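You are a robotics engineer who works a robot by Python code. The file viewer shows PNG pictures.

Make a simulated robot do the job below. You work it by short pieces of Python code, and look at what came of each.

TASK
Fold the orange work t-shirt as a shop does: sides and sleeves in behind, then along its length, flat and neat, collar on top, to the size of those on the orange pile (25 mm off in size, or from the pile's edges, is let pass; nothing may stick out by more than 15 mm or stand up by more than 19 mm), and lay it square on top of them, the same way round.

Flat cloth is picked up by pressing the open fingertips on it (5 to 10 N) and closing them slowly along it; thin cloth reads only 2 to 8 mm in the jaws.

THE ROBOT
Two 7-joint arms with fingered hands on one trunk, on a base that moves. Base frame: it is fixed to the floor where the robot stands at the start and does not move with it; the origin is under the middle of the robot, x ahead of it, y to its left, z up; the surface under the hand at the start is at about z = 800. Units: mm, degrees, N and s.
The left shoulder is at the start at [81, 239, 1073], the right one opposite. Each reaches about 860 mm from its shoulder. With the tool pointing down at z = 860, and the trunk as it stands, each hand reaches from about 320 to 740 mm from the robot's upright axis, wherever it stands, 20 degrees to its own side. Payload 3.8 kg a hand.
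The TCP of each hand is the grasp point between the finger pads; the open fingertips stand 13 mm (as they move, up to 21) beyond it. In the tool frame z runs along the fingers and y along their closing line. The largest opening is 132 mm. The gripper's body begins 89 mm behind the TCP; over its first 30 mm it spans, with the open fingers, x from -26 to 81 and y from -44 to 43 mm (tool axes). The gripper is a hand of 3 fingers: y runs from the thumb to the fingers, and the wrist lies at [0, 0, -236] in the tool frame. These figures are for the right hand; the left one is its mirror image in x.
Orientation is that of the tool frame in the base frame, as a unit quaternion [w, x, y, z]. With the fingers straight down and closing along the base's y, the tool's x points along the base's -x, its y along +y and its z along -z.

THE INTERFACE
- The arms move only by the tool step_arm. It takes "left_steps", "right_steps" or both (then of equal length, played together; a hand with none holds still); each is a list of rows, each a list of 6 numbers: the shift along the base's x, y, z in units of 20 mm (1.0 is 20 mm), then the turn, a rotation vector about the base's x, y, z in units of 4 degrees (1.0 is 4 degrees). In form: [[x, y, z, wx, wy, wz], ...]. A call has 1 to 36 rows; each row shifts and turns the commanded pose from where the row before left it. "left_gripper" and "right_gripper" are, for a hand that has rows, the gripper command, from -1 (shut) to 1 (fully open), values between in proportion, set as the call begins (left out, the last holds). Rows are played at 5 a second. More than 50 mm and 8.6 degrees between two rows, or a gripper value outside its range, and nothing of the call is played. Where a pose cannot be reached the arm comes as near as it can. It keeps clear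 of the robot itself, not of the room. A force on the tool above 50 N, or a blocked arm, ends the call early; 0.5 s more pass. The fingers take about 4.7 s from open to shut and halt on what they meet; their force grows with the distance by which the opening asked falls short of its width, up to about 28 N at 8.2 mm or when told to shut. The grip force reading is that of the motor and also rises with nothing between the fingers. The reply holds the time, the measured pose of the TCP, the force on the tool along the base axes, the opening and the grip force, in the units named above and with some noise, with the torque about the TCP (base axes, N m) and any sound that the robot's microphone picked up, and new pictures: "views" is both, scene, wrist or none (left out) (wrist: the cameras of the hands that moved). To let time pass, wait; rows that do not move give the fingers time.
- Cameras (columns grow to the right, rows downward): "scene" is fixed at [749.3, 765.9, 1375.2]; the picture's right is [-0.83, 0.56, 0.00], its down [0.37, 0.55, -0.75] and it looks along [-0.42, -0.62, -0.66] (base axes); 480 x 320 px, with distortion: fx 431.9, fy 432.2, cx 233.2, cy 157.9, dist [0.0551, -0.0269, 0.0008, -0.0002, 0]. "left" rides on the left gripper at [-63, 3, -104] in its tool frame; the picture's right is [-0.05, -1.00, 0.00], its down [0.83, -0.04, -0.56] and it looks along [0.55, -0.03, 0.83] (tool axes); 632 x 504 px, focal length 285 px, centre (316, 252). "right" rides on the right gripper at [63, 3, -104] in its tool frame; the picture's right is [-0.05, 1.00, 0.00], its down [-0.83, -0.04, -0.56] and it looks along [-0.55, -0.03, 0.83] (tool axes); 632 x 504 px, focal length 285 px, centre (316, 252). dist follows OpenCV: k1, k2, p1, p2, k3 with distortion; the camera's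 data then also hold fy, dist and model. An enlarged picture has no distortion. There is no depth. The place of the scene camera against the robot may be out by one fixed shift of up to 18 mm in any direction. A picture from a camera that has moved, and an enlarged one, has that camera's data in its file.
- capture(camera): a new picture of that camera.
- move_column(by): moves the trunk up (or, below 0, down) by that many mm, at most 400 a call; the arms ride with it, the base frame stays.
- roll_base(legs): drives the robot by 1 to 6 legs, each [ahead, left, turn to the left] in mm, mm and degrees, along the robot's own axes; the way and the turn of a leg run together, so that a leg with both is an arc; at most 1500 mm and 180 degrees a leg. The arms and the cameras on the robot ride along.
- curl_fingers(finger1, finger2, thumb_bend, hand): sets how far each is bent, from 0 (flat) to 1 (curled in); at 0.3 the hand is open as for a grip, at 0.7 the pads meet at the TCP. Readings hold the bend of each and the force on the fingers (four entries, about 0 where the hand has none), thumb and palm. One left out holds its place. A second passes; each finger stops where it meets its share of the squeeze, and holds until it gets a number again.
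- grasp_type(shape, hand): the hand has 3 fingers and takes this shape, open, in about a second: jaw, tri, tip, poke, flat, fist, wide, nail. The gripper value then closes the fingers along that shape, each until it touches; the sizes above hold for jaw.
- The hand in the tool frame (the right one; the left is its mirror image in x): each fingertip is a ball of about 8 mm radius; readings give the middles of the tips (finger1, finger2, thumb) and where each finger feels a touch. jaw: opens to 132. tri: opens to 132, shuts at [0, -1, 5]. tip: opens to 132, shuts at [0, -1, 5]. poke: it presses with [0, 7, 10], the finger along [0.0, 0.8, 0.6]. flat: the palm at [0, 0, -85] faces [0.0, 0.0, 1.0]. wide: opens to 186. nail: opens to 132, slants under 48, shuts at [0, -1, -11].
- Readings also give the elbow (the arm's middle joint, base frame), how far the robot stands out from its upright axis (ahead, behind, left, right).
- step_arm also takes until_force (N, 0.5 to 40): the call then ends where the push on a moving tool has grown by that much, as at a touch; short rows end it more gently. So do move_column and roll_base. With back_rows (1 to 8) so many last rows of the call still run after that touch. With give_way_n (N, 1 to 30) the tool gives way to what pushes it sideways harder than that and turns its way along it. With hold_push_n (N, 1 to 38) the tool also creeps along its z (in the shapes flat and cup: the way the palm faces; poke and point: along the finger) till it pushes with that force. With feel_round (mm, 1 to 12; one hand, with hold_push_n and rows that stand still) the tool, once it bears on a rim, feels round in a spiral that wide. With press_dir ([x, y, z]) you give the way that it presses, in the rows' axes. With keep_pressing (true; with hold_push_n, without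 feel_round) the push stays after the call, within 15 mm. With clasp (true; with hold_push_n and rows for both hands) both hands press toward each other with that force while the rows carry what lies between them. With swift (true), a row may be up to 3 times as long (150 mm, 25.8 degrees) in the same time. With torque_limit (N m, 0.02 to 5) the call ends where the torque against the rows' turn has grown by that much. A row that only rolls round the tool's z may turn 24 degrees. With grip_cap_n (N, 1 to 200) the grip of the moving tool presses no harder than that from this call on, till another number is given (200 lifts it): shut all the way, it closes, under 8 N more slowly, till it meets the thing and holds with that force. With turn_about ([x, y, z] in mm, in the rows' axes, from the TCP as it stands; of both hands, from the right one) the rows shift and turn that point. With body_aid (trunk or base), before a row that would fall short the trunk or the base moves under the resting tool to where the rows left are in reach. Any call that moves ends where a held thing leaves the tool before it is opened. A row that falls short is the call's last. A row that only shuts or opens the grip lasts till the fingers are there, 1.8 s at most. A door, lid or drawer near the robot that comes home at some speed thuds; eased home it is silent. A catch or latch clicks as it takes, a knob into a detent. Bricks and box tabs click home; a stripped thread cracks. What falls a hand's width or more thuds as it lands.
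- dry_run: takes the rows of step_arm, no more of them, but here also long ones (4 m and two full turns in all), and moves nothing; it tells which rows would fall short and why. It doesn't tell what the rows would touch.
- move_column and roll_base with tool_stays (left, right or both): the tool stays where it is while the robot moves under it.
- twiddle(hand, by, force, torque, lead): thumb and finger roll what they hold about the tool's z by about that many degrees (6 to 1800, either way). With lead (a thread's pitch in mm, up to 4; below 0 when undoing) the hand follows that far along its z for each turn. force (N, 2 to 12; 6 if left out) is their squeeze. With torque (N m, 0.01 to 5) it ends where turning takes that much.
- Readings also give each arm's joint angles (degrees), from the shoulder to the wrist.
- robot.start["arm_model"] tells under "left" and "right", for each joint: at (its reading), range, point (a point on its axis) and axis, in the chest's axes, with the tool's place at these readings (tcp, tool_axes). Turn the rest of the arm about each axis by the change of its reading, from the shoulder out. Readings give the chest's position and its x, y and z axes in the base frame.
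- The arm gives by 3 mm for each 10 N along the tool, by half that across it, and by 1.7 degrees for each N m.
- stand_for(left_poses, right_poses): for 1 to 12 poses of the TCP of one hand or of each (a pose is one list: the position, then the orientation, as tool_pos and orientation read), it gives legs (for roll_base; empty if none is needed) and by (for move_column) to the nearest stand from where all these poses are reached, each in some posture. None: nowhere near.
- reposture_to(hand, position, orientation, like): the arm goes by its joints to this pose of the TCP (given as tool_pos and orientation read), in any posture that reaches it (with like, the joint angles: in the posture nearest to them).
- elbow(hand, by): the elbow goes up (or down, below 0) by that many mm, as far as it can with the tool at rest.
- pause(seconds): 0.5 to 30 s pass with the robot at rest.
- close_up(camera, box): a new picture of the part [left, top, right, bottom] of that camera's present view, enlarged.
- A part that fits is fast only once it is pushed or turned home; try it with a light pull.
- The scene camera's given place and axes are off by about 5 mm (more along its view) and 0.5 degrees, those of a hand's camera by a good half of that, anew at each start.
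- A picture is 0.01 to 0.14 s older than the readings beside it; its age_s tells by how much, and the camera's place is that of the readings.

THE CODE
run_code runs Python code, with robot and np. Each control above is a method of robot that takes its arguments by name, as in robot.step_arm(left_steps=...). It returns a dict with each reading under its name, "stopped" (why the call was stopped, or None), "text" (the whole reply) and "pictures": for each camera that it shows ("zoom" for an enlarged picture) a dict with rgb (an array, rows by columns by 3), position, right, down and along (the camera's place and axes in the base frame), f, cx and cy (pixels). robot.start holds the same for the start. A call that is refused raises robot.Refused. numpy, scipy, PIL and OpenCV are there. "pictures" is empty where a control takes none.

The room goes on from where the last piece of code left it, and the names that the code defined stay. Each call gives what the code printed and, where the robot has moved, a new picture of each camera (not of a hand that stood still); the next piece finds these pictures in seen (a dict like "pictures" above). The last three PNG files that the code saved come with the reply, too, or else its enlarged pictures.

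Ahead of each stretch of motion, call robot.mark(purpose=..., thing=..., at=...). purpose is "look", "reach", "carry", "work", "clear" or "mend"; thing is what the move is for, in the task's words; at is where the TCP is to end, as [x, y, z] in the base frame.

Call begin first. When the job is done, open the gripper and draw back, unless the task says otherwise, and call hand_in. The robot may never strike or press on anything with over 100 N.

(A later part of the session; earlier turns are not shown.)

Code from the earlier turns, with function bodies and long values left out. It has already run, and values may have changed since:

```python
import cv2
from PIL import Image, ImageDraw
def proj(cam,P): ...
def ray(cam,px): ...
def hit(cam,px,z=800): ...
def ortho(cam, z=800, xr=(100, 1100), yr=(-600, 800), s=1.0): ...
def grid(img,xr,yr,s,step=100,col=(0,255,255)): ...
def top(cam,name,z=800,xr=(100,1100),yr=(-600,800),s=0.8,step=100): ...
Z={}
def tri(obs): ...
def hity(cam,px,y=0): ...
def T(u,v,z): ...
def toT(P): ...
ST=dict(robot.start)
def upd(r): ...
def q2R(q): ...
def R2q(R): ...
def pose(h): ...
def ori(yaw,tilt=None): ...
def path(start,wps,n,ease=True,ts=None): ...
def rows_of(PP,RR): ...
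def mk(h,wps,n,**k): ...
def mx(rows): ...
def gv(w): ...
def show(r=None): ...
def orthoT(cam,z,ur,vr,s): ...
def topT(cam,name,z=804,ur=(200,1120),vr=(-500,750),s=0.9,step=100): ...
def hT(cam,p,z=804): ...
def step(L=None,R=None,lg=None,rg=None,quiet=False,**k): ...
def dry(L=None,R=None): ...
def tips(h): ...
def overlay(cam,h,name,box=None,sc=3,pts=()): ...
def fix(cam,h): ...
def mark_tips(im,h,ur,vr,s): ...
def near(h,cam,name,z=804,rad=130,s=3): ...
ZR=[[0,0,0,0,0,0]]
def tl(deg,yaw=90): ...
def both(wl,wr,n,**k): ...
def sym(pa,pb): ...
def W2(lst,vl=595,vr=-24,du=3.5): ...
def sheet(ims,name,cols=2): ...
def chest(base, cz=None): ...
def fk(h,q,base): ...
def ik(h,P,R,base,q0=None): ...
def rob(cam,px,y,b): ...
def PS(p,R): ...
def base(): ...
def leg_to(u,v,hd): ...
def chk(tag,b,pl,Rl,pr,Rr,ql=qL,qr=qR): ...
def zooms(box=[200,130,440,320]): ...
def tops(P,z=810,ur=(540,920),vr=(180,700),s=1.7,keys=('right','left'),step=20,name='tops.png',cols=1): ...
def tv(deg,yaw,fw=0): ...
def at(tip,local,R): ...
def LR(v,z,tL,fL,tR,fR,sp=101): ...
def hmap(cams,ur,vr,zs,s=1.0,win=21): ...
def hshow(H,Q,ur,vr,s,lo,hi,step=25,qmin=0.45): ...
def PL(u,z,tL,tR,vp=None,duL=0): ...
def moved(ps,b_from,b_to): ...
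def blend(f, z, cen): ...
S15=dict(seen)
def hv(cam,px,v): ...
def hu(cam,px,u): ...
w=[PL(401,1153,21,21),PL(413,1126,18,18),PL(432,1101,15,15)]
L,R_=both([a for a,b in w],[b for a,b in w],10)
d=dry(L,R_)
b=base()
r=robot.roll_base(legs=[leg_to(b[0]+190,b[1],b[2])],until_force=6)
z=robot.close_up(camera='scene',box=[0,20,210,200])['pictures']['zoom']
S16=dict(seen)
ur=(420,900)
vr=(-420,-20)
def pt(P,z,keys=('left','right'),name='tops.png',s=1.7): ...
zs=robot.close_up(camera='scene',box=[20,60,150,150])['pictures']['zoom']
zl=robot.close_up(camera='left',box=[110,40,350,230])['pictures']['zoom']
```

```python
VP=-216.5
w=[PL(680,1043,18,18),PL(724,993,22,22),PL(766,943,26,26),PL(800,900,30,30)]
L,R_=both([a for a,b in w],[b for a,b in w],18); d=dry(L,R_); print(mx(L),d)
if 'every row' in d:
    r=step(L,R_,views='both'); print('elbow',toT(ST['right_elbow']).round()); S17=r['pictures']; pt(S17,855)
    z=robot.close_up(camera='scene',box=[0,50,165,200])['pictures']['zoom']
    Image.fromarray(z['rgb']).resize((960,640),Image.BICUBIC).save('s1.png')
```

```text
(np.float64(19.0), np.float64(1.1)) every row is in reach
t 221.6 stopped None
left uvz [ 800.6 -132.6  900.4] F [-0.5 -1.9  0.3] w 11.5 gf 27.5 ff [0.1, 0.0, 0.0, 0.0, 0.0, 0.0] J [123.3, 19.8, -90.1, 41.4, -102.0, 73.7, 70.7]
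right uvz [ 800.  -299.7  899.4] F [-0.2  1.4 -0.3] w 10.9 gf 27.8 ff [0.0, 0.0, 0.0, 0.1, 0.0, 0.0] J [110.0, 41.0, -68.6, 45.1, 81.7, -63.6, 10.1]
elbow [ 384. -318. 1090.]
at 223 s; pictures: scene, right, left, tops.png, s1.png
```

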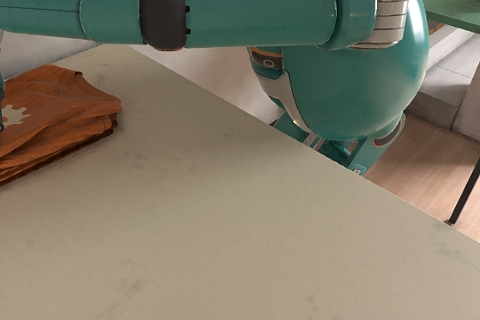

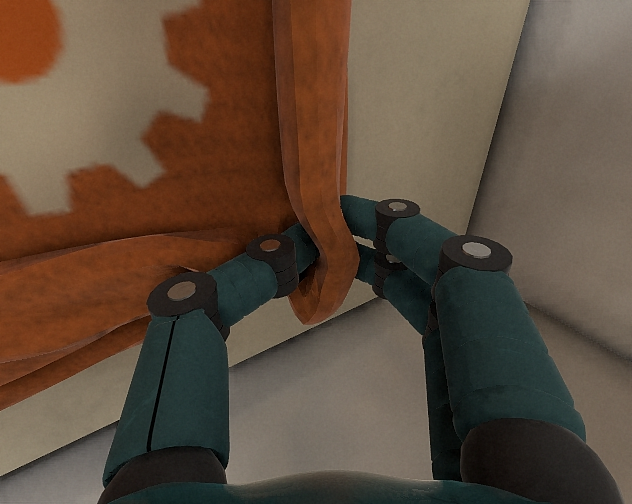

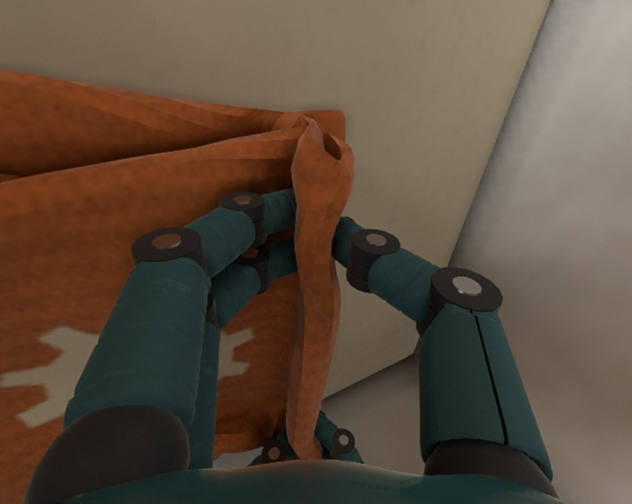

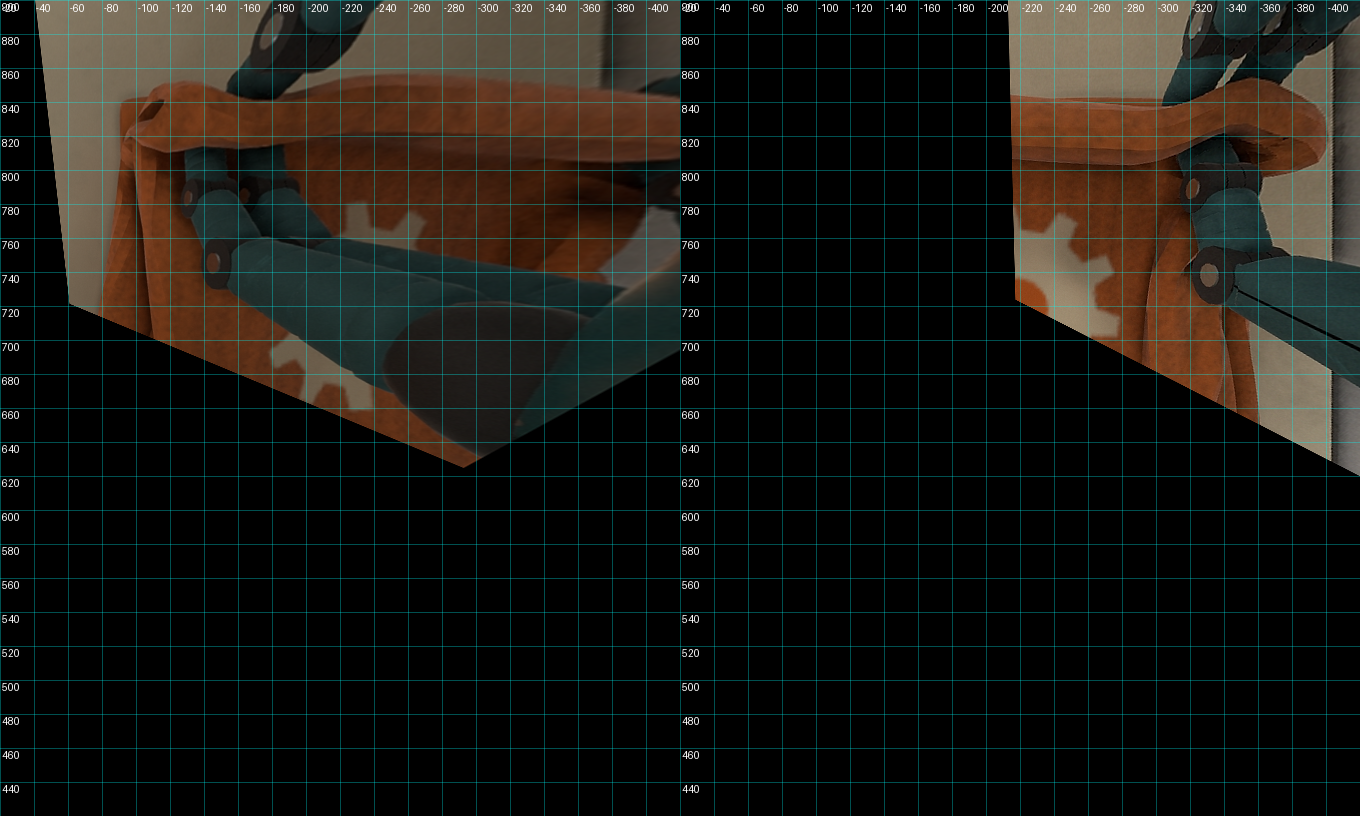

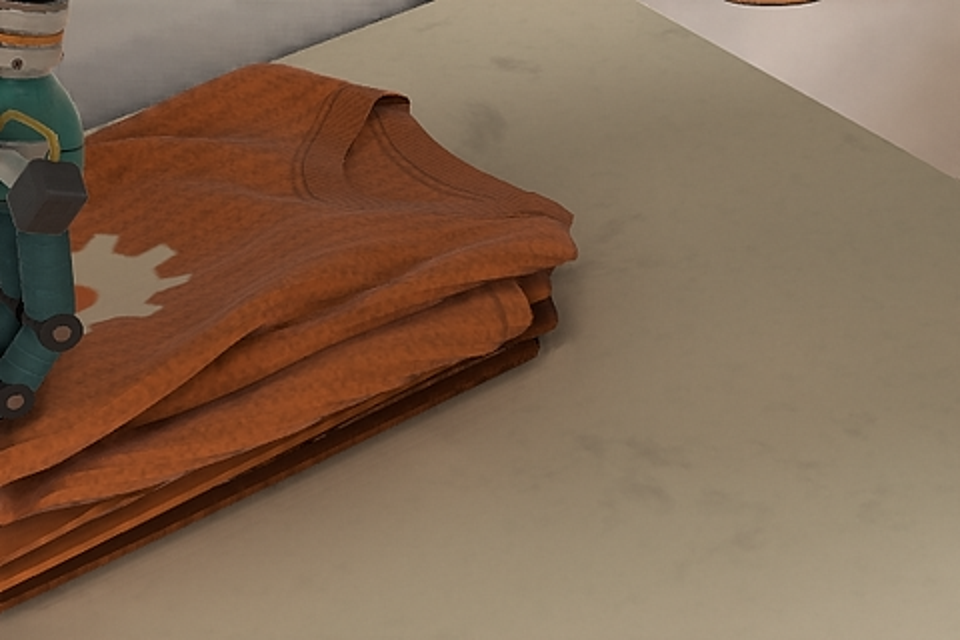

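```python
VP=-216; HS=83
w=[PL(816,881,32,32)]
L,R_=both([a for a,b in w],[b for a,b in w],5); d=dry(L,R_); print(mx(L),d)
if 'every row' in d:
    r=step(L,R_,until_force=4)
    robot.mark(purpose='clear',thing='folded t-shirt on the orange pile',at=[float(x) for x in T(850,-133,920)])
    r=step(ZR*5,ZR*5,lg=40,rg=40)
    for h in('left','right'): print(h,[toT(t).round() for t in tips(h)])
```

```text
(np.float64(6.3), np.float64(0.6)) every row is in reach
t 227.3 stopped None
left uvz [ 815.  -133.7  881.1] F [-0.5 -1.5  0.7] w 11.5 gf 28.0 ff [0.1, 0.0, 0.1, 0.0, 0.0, 0.0] J [121.3, 17.8, -91.4, 37.6, -104.1, 70.1, 70.2]
right uvz [ 815.8 -299.5  881.9] F [-0.6  1.4  0. ] w 10.9 gf 27.9 ff [0.0, 0.0, 0.0, 0.1, 0.1, 0.1] J [108.6, 37.9, -67.9, 40.0, 81.0, -59.4, 7.6]
t 229.6 stopped None
left uvz [ 815.3 -133.4  881.4] F [ 1.4 -0.2  2.1] w 41.2 gf 0.0 ff [0.1, 0.0, 0.1, 0.1, 0.0, 0.0] J [121.4, 17.8, -91.4, 37.7, -104.2, 70.1, 70.3]
right uvz [ 815.9 -299.4  881.8] F [0.2 0.4 0.5] w 39.5 gf 0.0 ff [0.0, 0.0, 0.1, 0.1, 0.0, 0.0] J [108.6, 37.9, -67.9, 40.1, 81.0, -59.4, 7.6]
left [array([ 795., -122.,  862.]), array([ 793., -145.,  863.]), array([ 843., -134.,  894.])]
right [array([ 842., -288.,  892.]), array([ 842., -312.,  893.]), array([ 793., -299.,  862.])]
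at 230 s; pictures: scene, right, left
```

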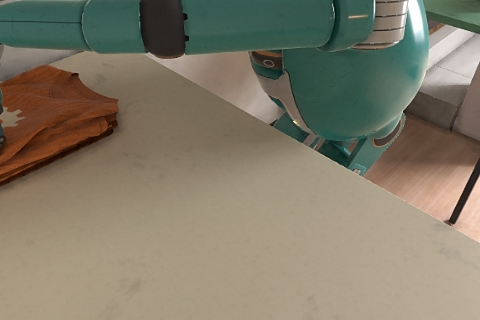

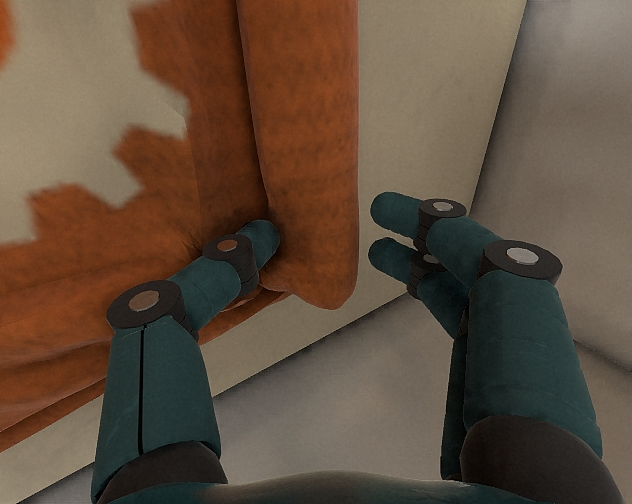

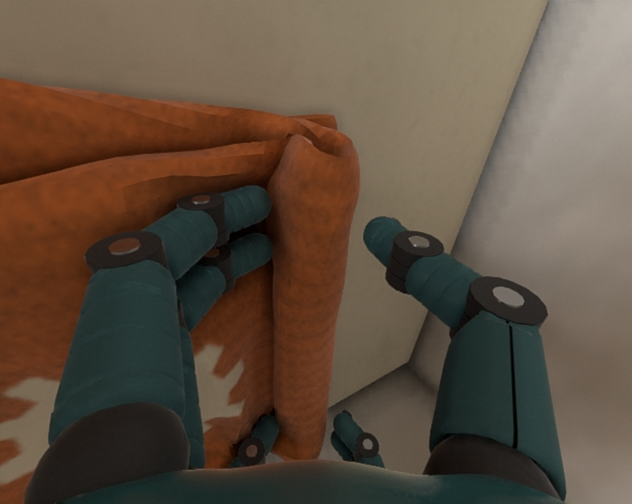

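```python
wl=[(T(819,-133,915),tl(32,90)),(T(775,-110,1010),tl(22,90)),(T(735,-90,1060),tl(12,90))]
wr=[(T(820,-299,915),tl(32,-90)),(T(775,-285,1010),tl(24,-90)),(T(720,-262,1060),tl(14,-90))]
L,R_=both(wl,wr,12); d=dry(L,R_); print(mx(L),d)
if 'every row' in d:
    r=step(L,R_,views='both'); print('elbow',toT(ST['right_elbow']).round()); S18=r['pictures']; pt(S18,862)
    z=robot.close_up(camera='scene',box=[0,50,165,200])['pictures']['zoom']; ZS=z
    Image.fromarray(z['rgb']).resize((960,640),Image.BICUBIC).save('s1.png')
```

```text
(np.float64(23.2), np.float64(2.9)) every row is in reach
t 233.2 stopped None
left uvz [ 735.7  -89.3 1059.7] F [0.1 0.2 0.2] w 41.2 gf 0.1 ff [0.0, 0.1, 0.0, 0.0, 0.0, 0.1] J [136.0, 26.4, -79.5, 37.8, -86.2, 98.6, 59.3]
right uvz [ 720.5 -261.5 1060.1] F [ 0.2  0.1 -0.3] w 41.2 gf 0.1 ff [0.0, 0.1, 0.0, 0.0, 0.1, 0.1] J [127.7, 40.8, -67.0, 41.8, 88.3, -96.2, 11.4]
elbow [ 384. -290. 1187.]
at 233 s; pictures: scene, right, left, tops.png, s1.png
```

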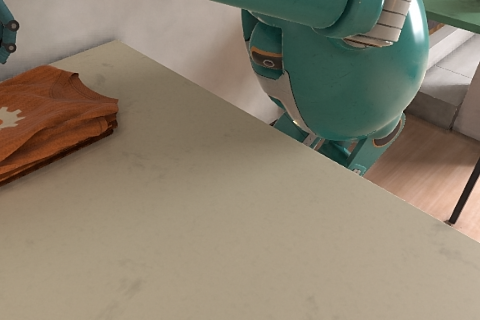

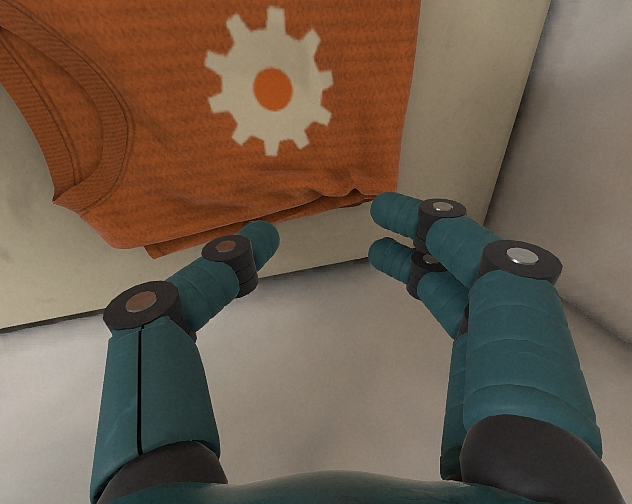

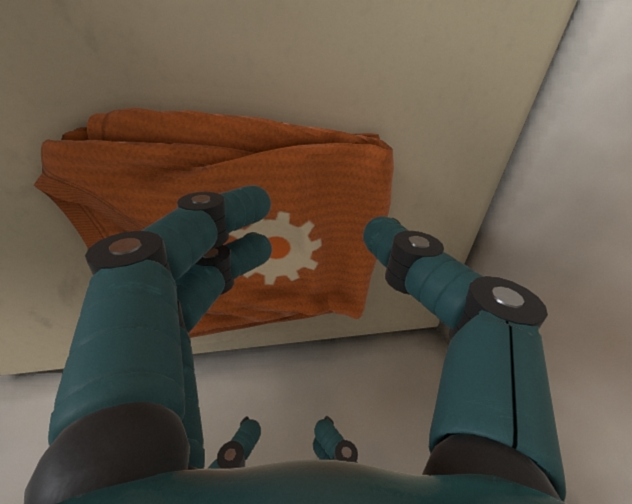

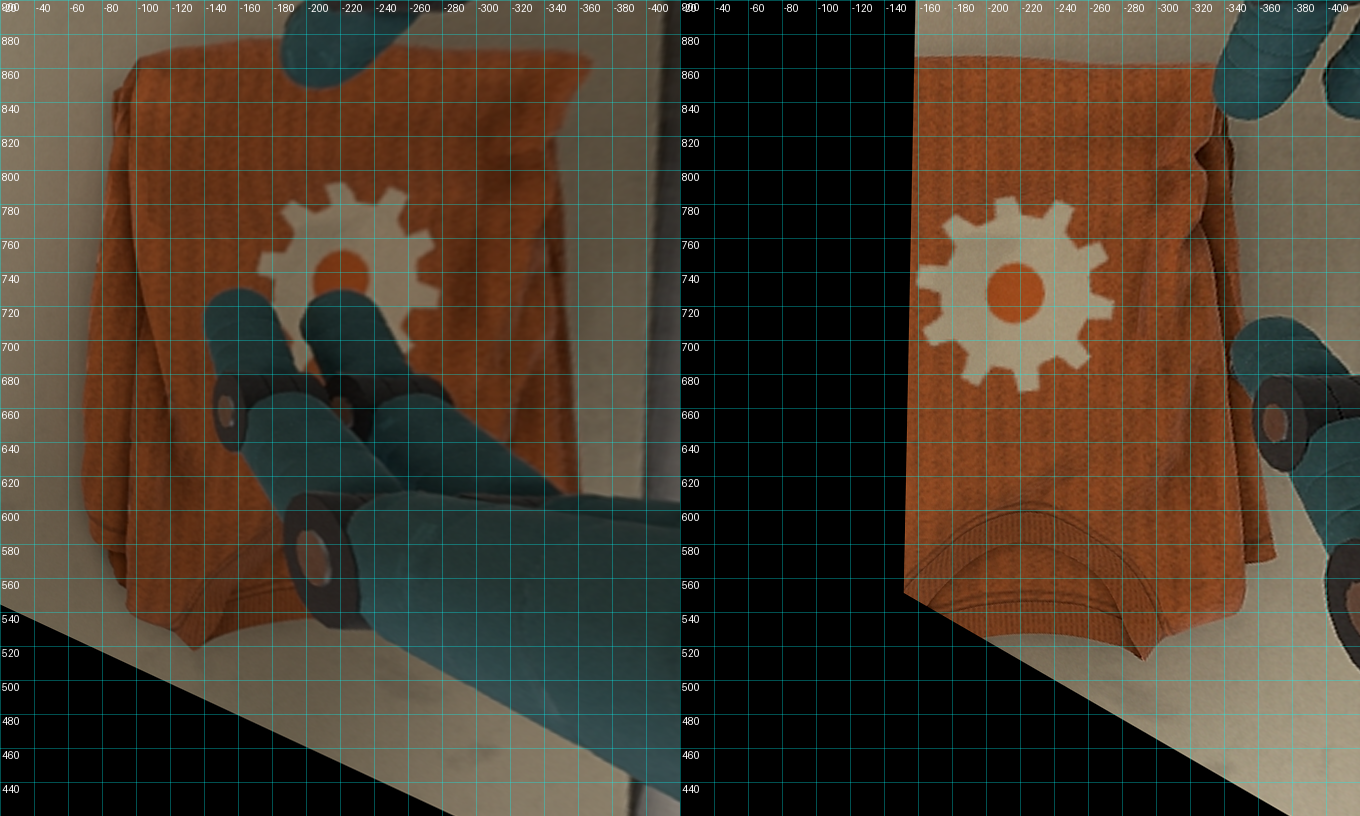

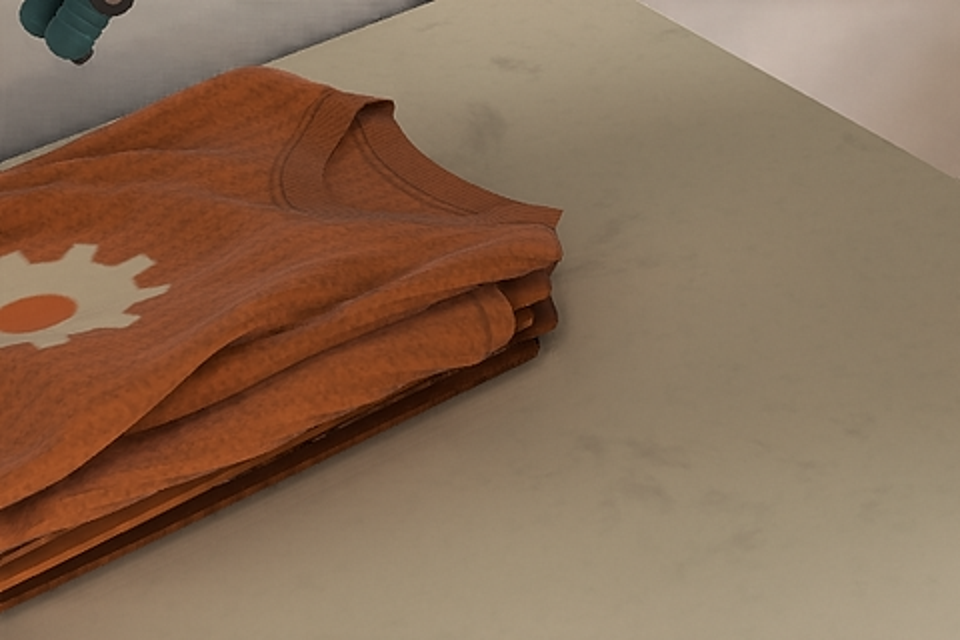

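```python
zl=robot.close_up(camera='left',box=[20,80,420,350])['pictures']['zoom']
zr=fix(robot.close_up(camera='right',box=[0,0,430,280])['pictures']['zoom'],'right')
zs=robot.close_up(camera='scene',box=[0,55,130,190])['pictures']['zoom']
ZC=dict(left=zl,right=zr,scene=zs)
sheet([zl['rgb'],zr['rgb']],'s1.png')
cl=S18['left']; cr=fix(S18['right'],'right')
print('gear LR',*[(toT(p).round(),e) for p,e in [tri([(cl,(279,247)),(cr,(272,89))])]])
print('gear RS',*[(toT(p).round(),e) for p,e in [tri([(ZS,(18,157)),(cr,(272,89))])]])
print('gear LS',*[(toT(p).round(),e) for p,e in [tri([(ZS,(18,157)),(cl,(279,247))])]])
print('pile gear RS',*[(toT(p).round(),e) for p,e in [tri([(Z['a'],(17,183)),(fix(S15['right'],'right'),(412,45))])]])
print('pile gear LS',*[(toT(p).round(),e) for p,e in [tri([(Z['a'],(17,183)),(S15['left'],(399,166))])]])
print('collar tip R',*[(toT(p).round(),e) for p,e in [tri([(ZS,(197,50)),(cr,(53,203))])]])
print('collar tip L',*[(toT(p).round(),e) for p,e in [tri([(ZS,(281,105)),(cl,(34,184))])]])
print('shoulder L',*[(toT(p).round(),e) for p,e in [tri([(ZS,(280,127)),(cl,(43,143))])]])
print('pile shoulder L',*[(toT(p).round(),e) for p,e in [tri([(ZS,(275,140)),(cl,(62,137))])]])
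print('hem L',*[(toT(p).round(),e) for p,e in [tri([(ZS,(256,163)),(cl,(87,120))])]])
ur=(490,890); vr=(-390,-50); zs_=np.arange(830,910,1.0)
H,Q=hmap([zl,zr],ur,vr,zs_); Image.fromarray(hshow(H,Q,ur,vr,1,840,900,qmin=0.35)).save('hm.png')
```

```text
gear LR (array([ 733., -216.,  867.]), [6.1, 6.1])
gear RS (array([ 726., -216.,  860.]), [1.1, 1.1])
gear LS (array([ 733., -213.,  866.]), [7.2, 7.2])
pile gear RS (array([ 733., -222.,  832.]), [2.9, 2.9])
pile gear LS (array([ 738., -227.,  839.]), [6.4, 6.4])
collar tip R (array([ 497., -300.,  843.]), [2.8, 2.8])
collar tip L (array([ 496., -142.,  840.]), [6.7, 6.7])
shoulder L (array([ 523., -101.,  846.]), [6.5, 6.5])
pile shoulder L (array([534., -97., 837.]), [7.5, 7.5])
hem L (array([563., -82., 835.]), [4.0, 4.0])
at 233 s; pictures: s1.png, hm.png
```

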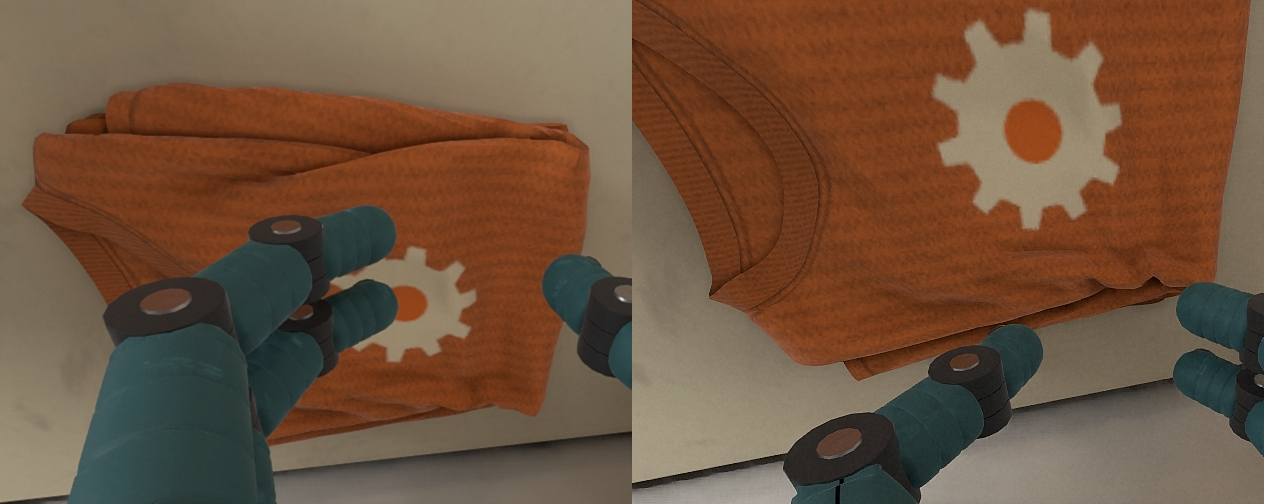

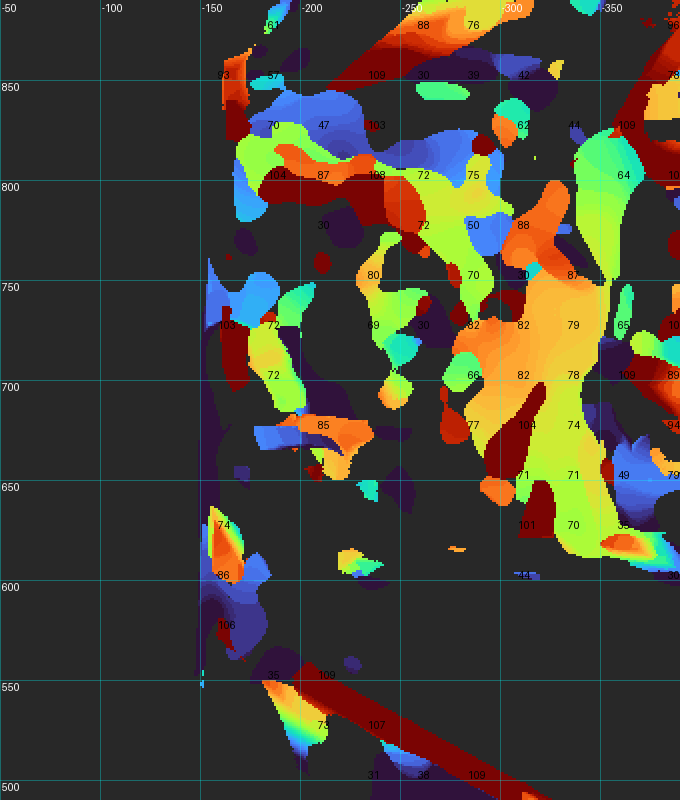

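```python
import inspect
P={}
for c in ['scene','left','right']:
    r=robot.capture(camera=c); P[c]=r['pictures'][c]
from PIL import Image
for c in P: Image.fromarray(P[c]['rgb']).save(f'/tmp/cur_{c}.png')
S19=P
```

```text
at 233 s; pictures: cur_scene.png, cur_left.png, cur_right.png
```

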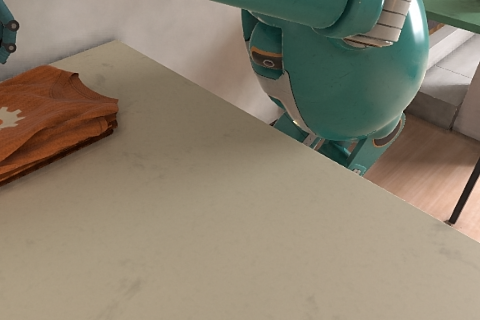

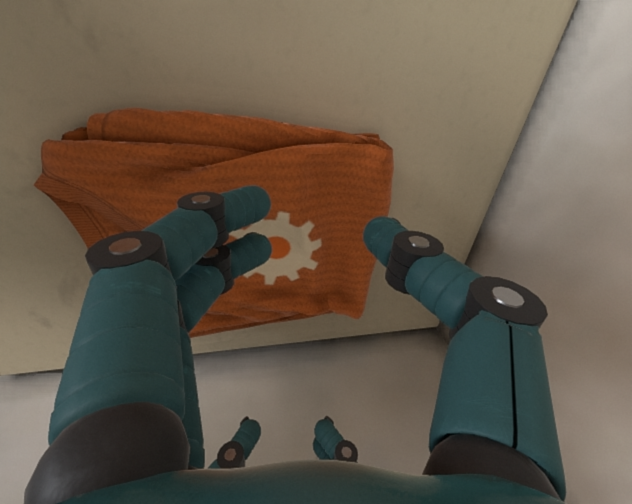

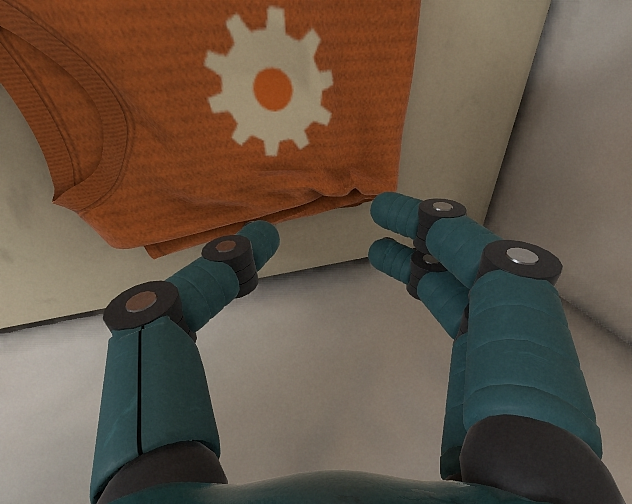

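```python
a=robot.close_up(camera='scene',box=[0,50,140,200])['pictures']['zoom']
b=robot.close_up(camera='left',box=[20,85,230,215])['pictures']['zoom']
c=robot.close_up(camera='left',box=[200,85,410,215])['pictures']['zoom']
ZD=[a,b,c]
for i,x in enumerate(ZD):
    im=Image.fromarray(x['rgb']); print(im.size)
    arr=np.clip((x['rgb']/255.)**0.7*255,0,255).astype('uint8')
    Image.fromarray(arr).resize((int(im.size[0]*1.5),int(im.size[1]*1.5)),Image.LANCZOS).save(f'/tmp/z{i}.png')
```

```text
(480, 320)
(632, 504)
(632, 504)
at 233 s; pictures: z0.png, z1.png, z2.png
```

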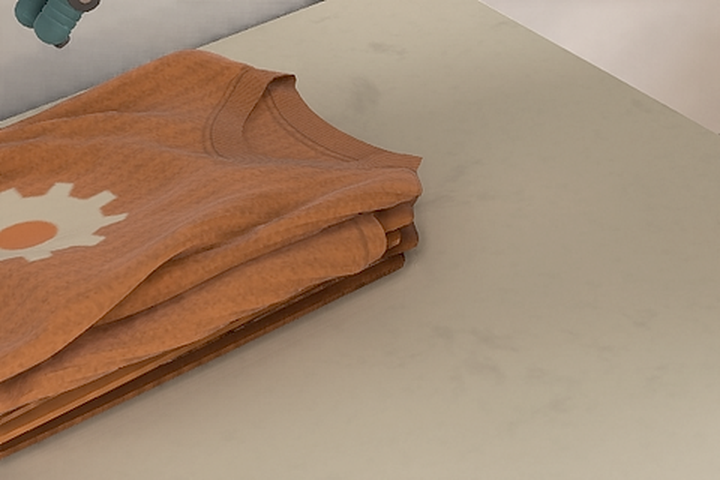

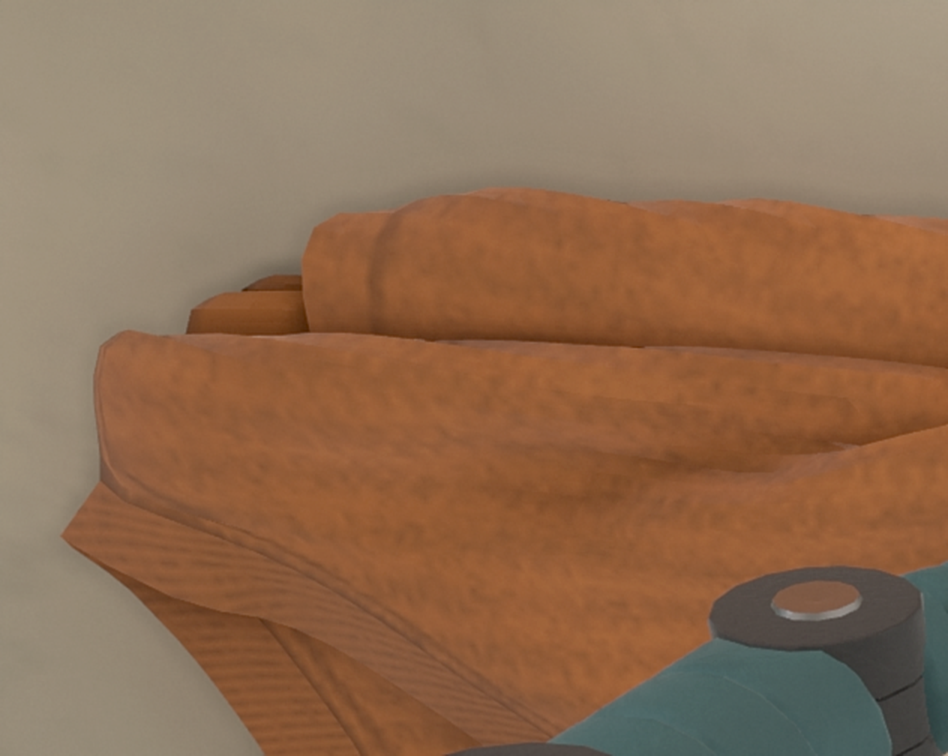

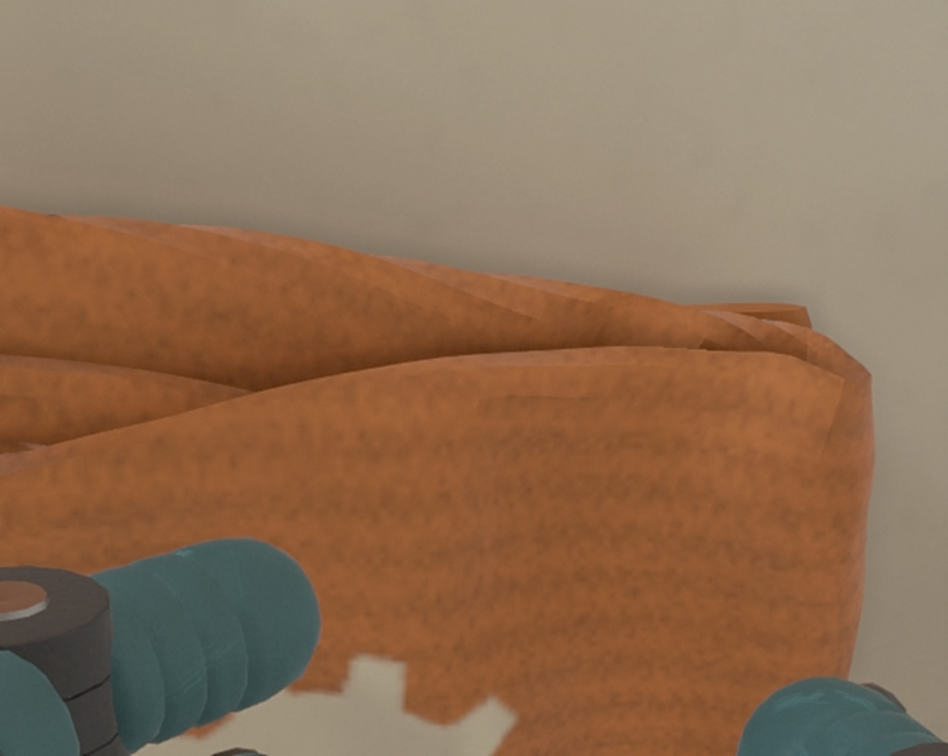

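```python
show()
ur,vr=(470,900),(-400,-30)
o1=grid(orthoT(S19['left'],845,ur,vr,2.0),ur,vr,2.0,step=50)
o2=grid(orthoT(fix(S19['right'],'right'),850,ur,vr,2.0),ur,vr,2.0,step=50)
o3=grid(orthoT(S19['scene'],845,ur,vr,2.0),ur,vr,2.0,step=50)
def g(x):
    x=np.array(x); return np.clip((x/255.)**0.7*255,0,255).astype('uint8')
sheet([g(o1),g(o2)],'/tmp/o.png')
print(toT(S19['left']['position']),toT(S19['right']['position']))
```

```text
left uvz [ 735.7  -89.3 1059.7] F [0.1 0.2 0.2] w 41.2 gf 0.1 ff [0.0, 0.1, 0.0, 0.0, 0.0, 0.1] J [136.0, 26.4, -79.5, 37.8, -86.2, 98.6, 59.3]
right uvz [ 720.5 -261.5 1060.1] F [ 0.2  0.1 -0.3] w 41.2 gf 0.1 ff [0.0, 0.1, 0.0, 0.0, 0.1, 0.1] J [127.7, 40.8, -67.0, 41.8, 88.3, -96.2, 11.4]
[ 710.77684175  -27.1345027  1160.8       ] [ 698.08132176 -198.57975278 1162.4       ]
at 233 s; pictures: o.png
```

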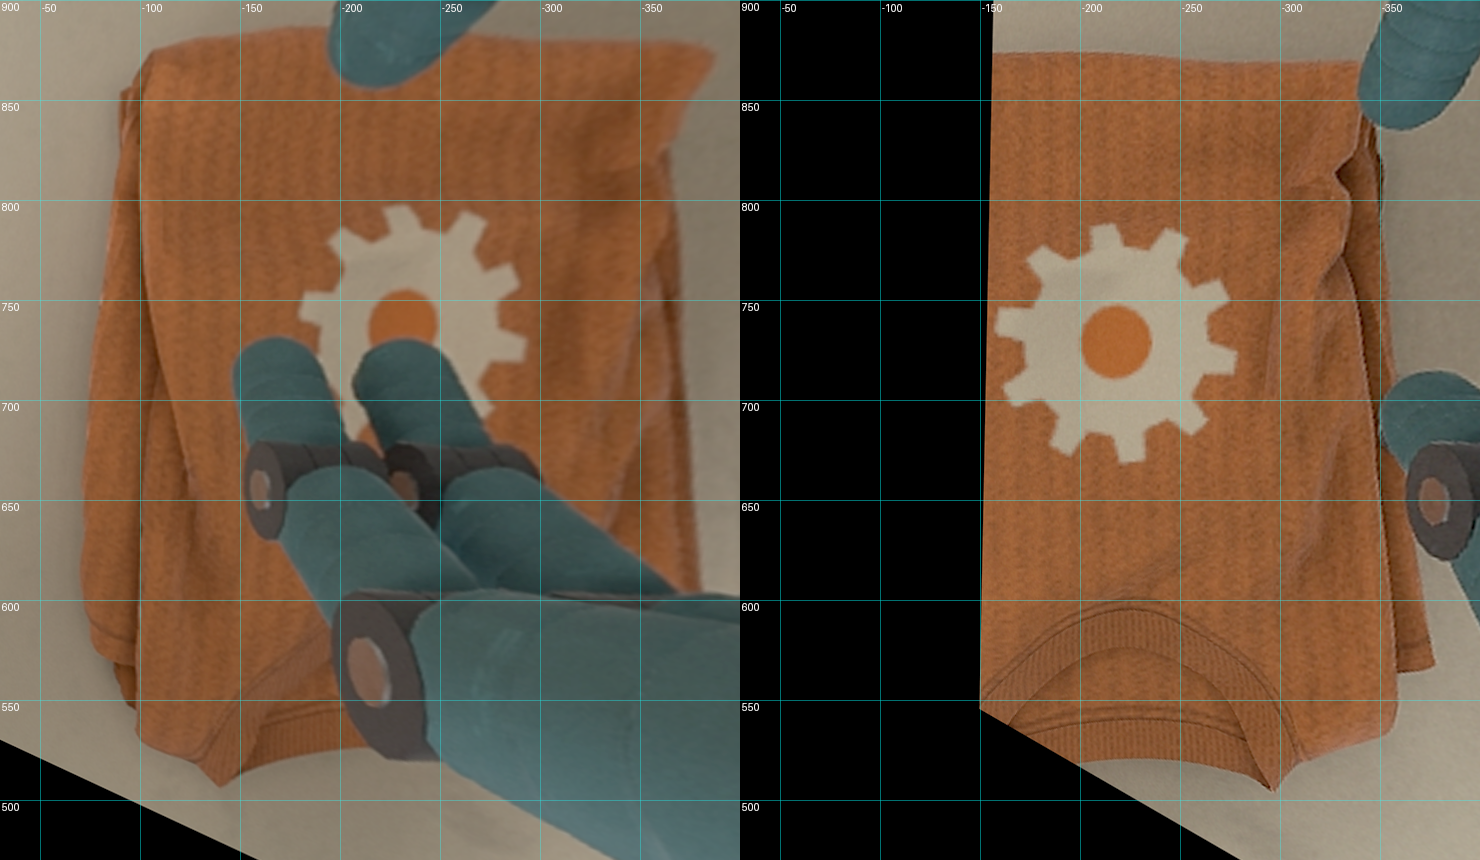

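```python
ur,vr=(490,800),(-260,-30)
zs=[840,855,870]
ims=[]
for z in zs:
    ims.append(g(grid(orthoT(ZD[0],z,ur,vr,2.2),ur,vr,2.2,step=25)))
for z in zs:
    ims.append(g(grid(orthoT(S19['left'],z,ur,vr,2.2),ur,vr,2.2,step=25)))
sheet(ims,'/tmp/o.png',cols=3)
print(toT(ZD[0]['position']))
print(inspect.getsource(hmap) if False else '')
```

```text
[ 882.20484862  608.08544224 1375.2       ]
at 233 s; pictures: o.png
```

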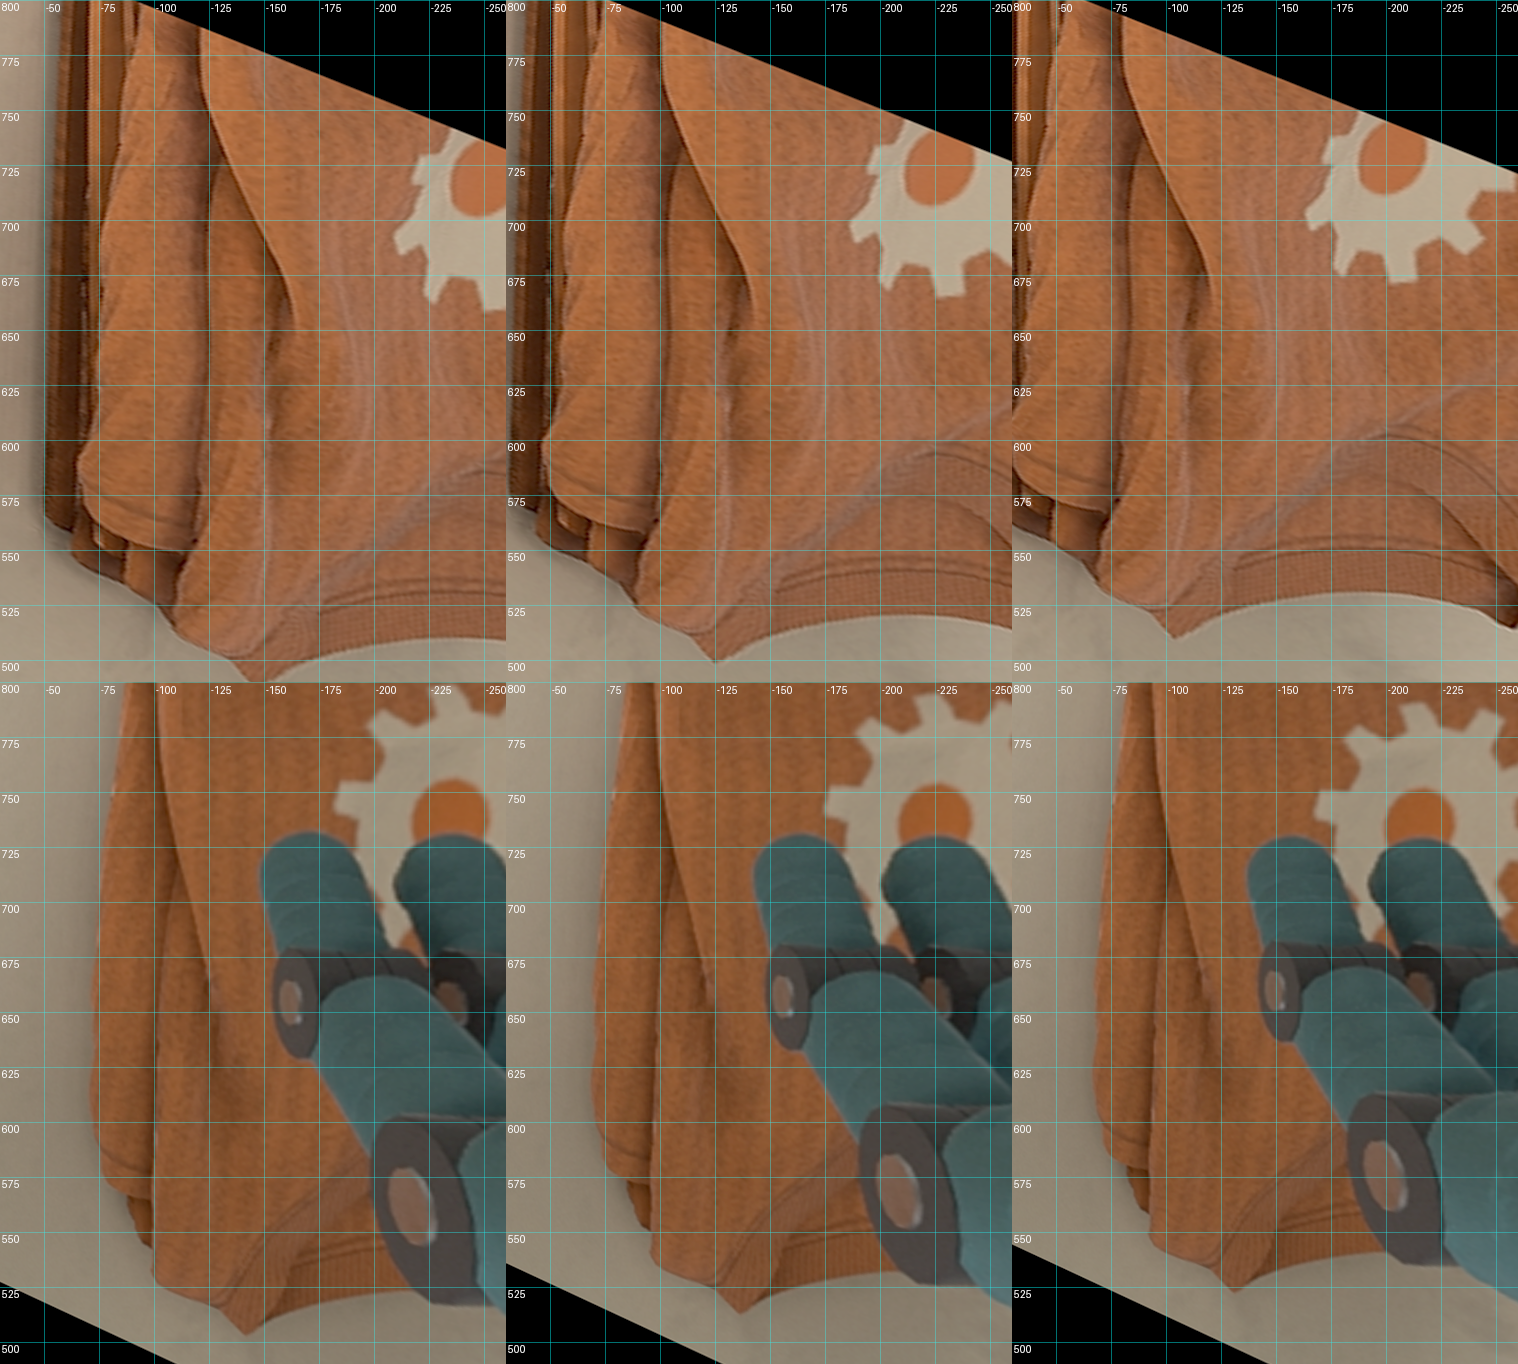

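```python
import re
ks=sorted([k for k in globals() if re.fullmatch(r'S\d+\w*',k)],key=lambda s:int(re.findall(r'\d+',s)[0]))
print(ks)
from PIL import ImageDraw
ims=[]
for k in ks:
    d=globals()[k]
    if isinstance(d,dict) and 'scene' in d:
        im=Image.fromarray(g(d['scene']['rgb'])); ImageDraw.Draw(im).text((5,5),k,fill=(255,255,0)); ims.append(np.array(im))
print(len(ims))
sheet(ims[:9],'/tmp/a.png',cols=3); sheet(ims[9:],'/tmp/b.png',cols=3)
```

```text
['S0', 'S1', 'S2', 'S3', 'S4', 'S5', 'S6', 'S7', 'S8', 'S9', 'S10', 'S11', 'S12', 'S13', 'S14', 'S15', 'S16', 'S17', 'S18', 'S19']
18
at 233 s; pictures: a.png, b.png
```

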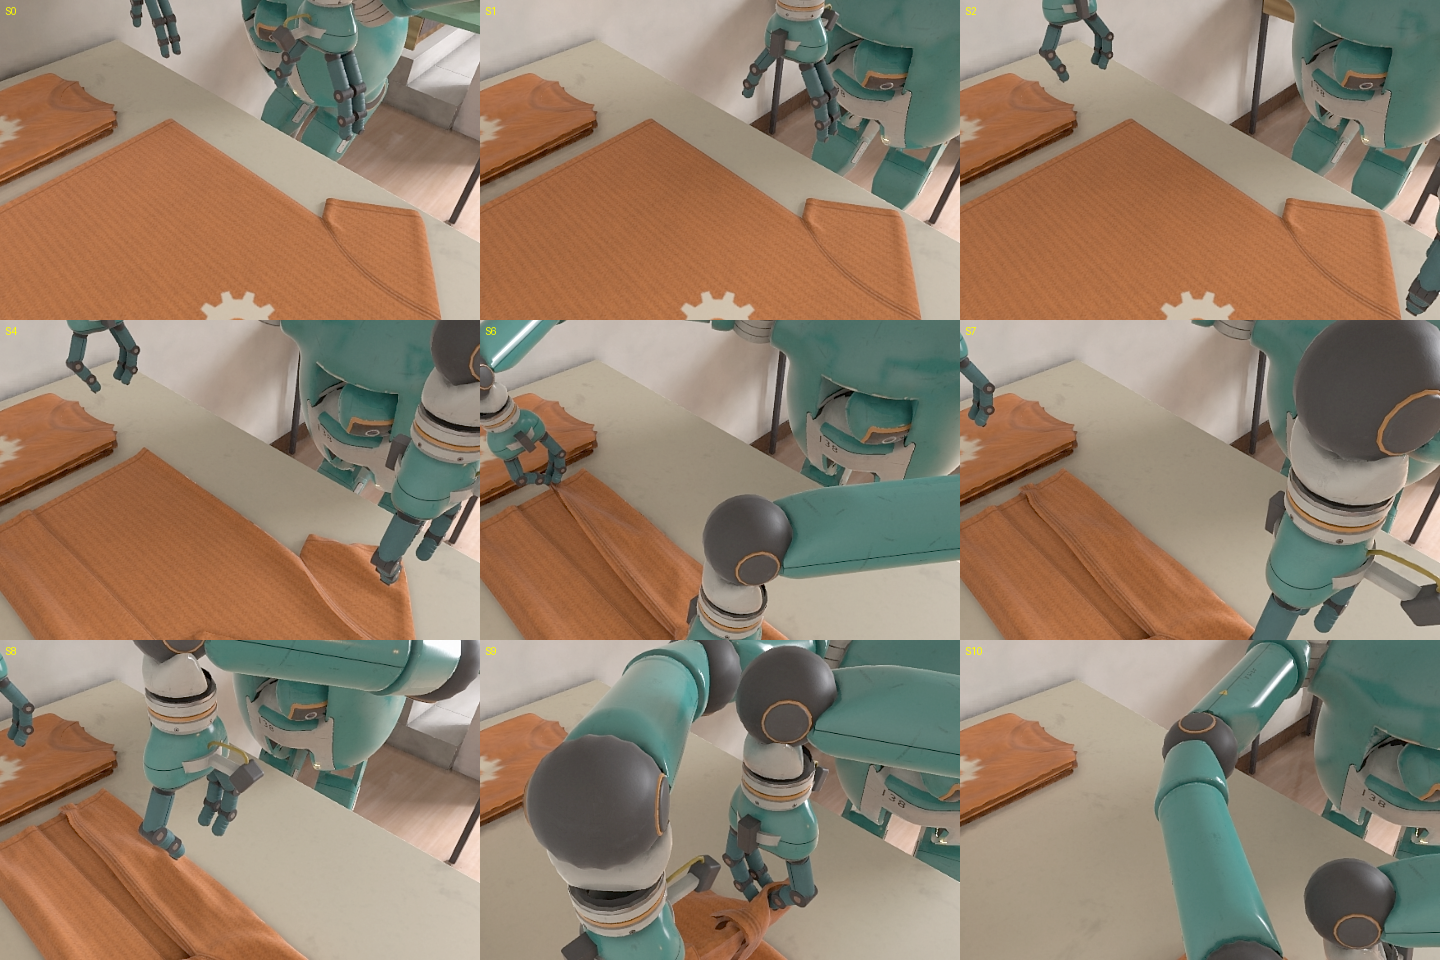

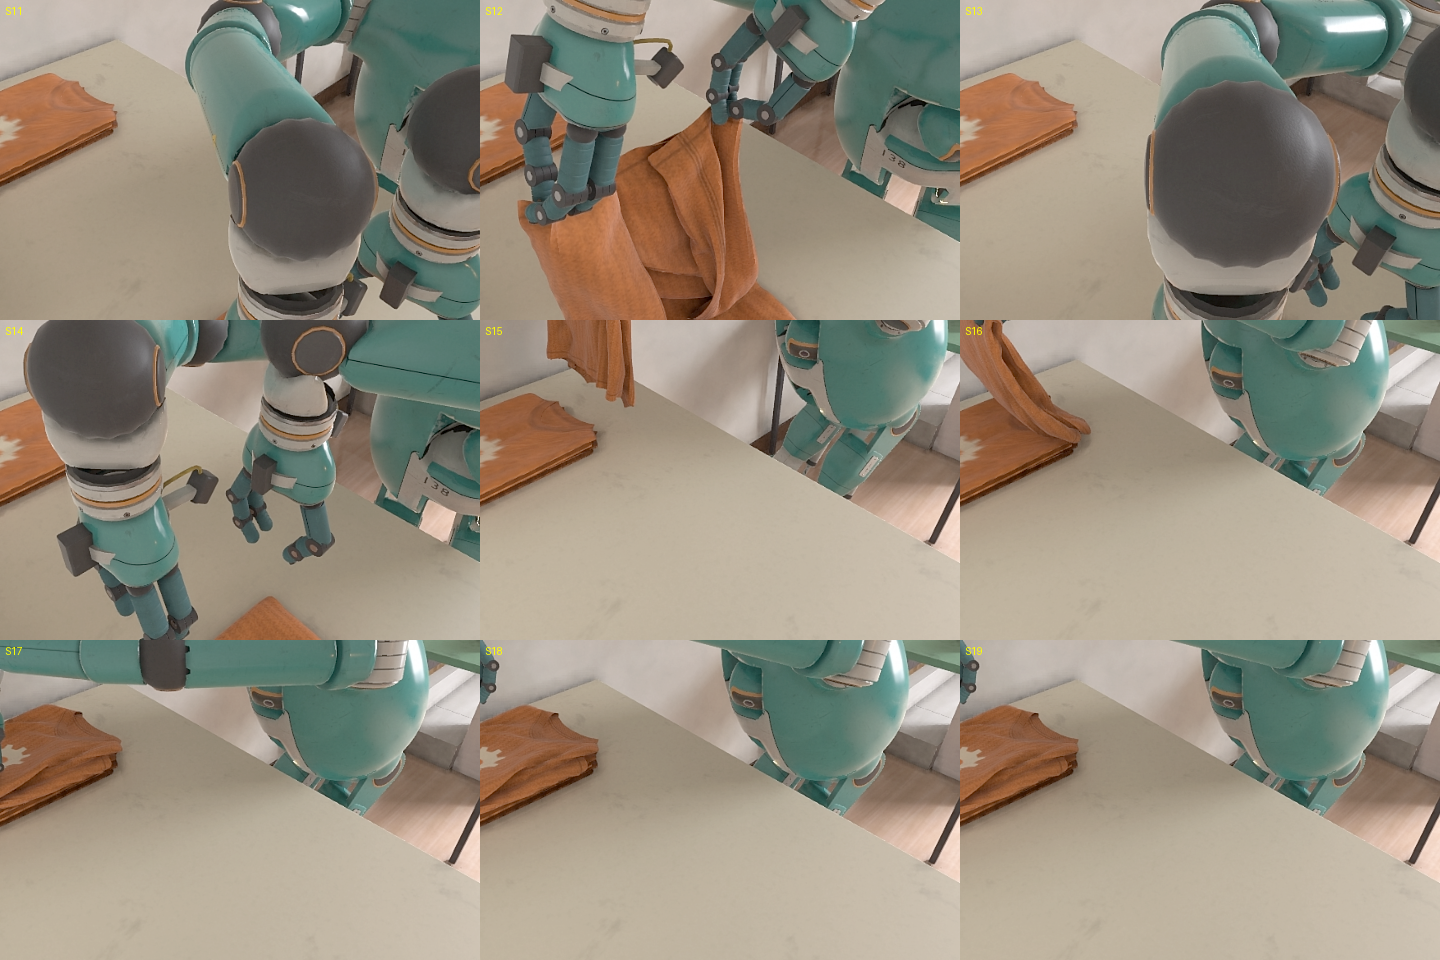

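```python
ims=[]
for k in ['S8','S13','S14']:
    d=globals()[k]
    for c in ['left','right']:
        if c in d:
            im=Image.fromarray(g(d[c]['rgb'])); ImageDraw.Draw(im).text((5,5),k+c,fill=(255,255,0)); ims.append(np.array(im))
sheet(ims,'/tmp/a.png',cols=2)
ims=[]
for k in ['S15','S16','S17']:
    d=globals()[k]
    for c in ['left','right']:
        if c in d:
            im=Image.fromarray(g(d[c]['rgb'])); ImageDraw.Draw(im).text((5,5),k+c,fill=(255,255,0)); ims.append(np.array(im))
sheet(ims,'/tmp/b.png',cols=2)
```

```text
at 233 s; pictures: a.png, b.png
```

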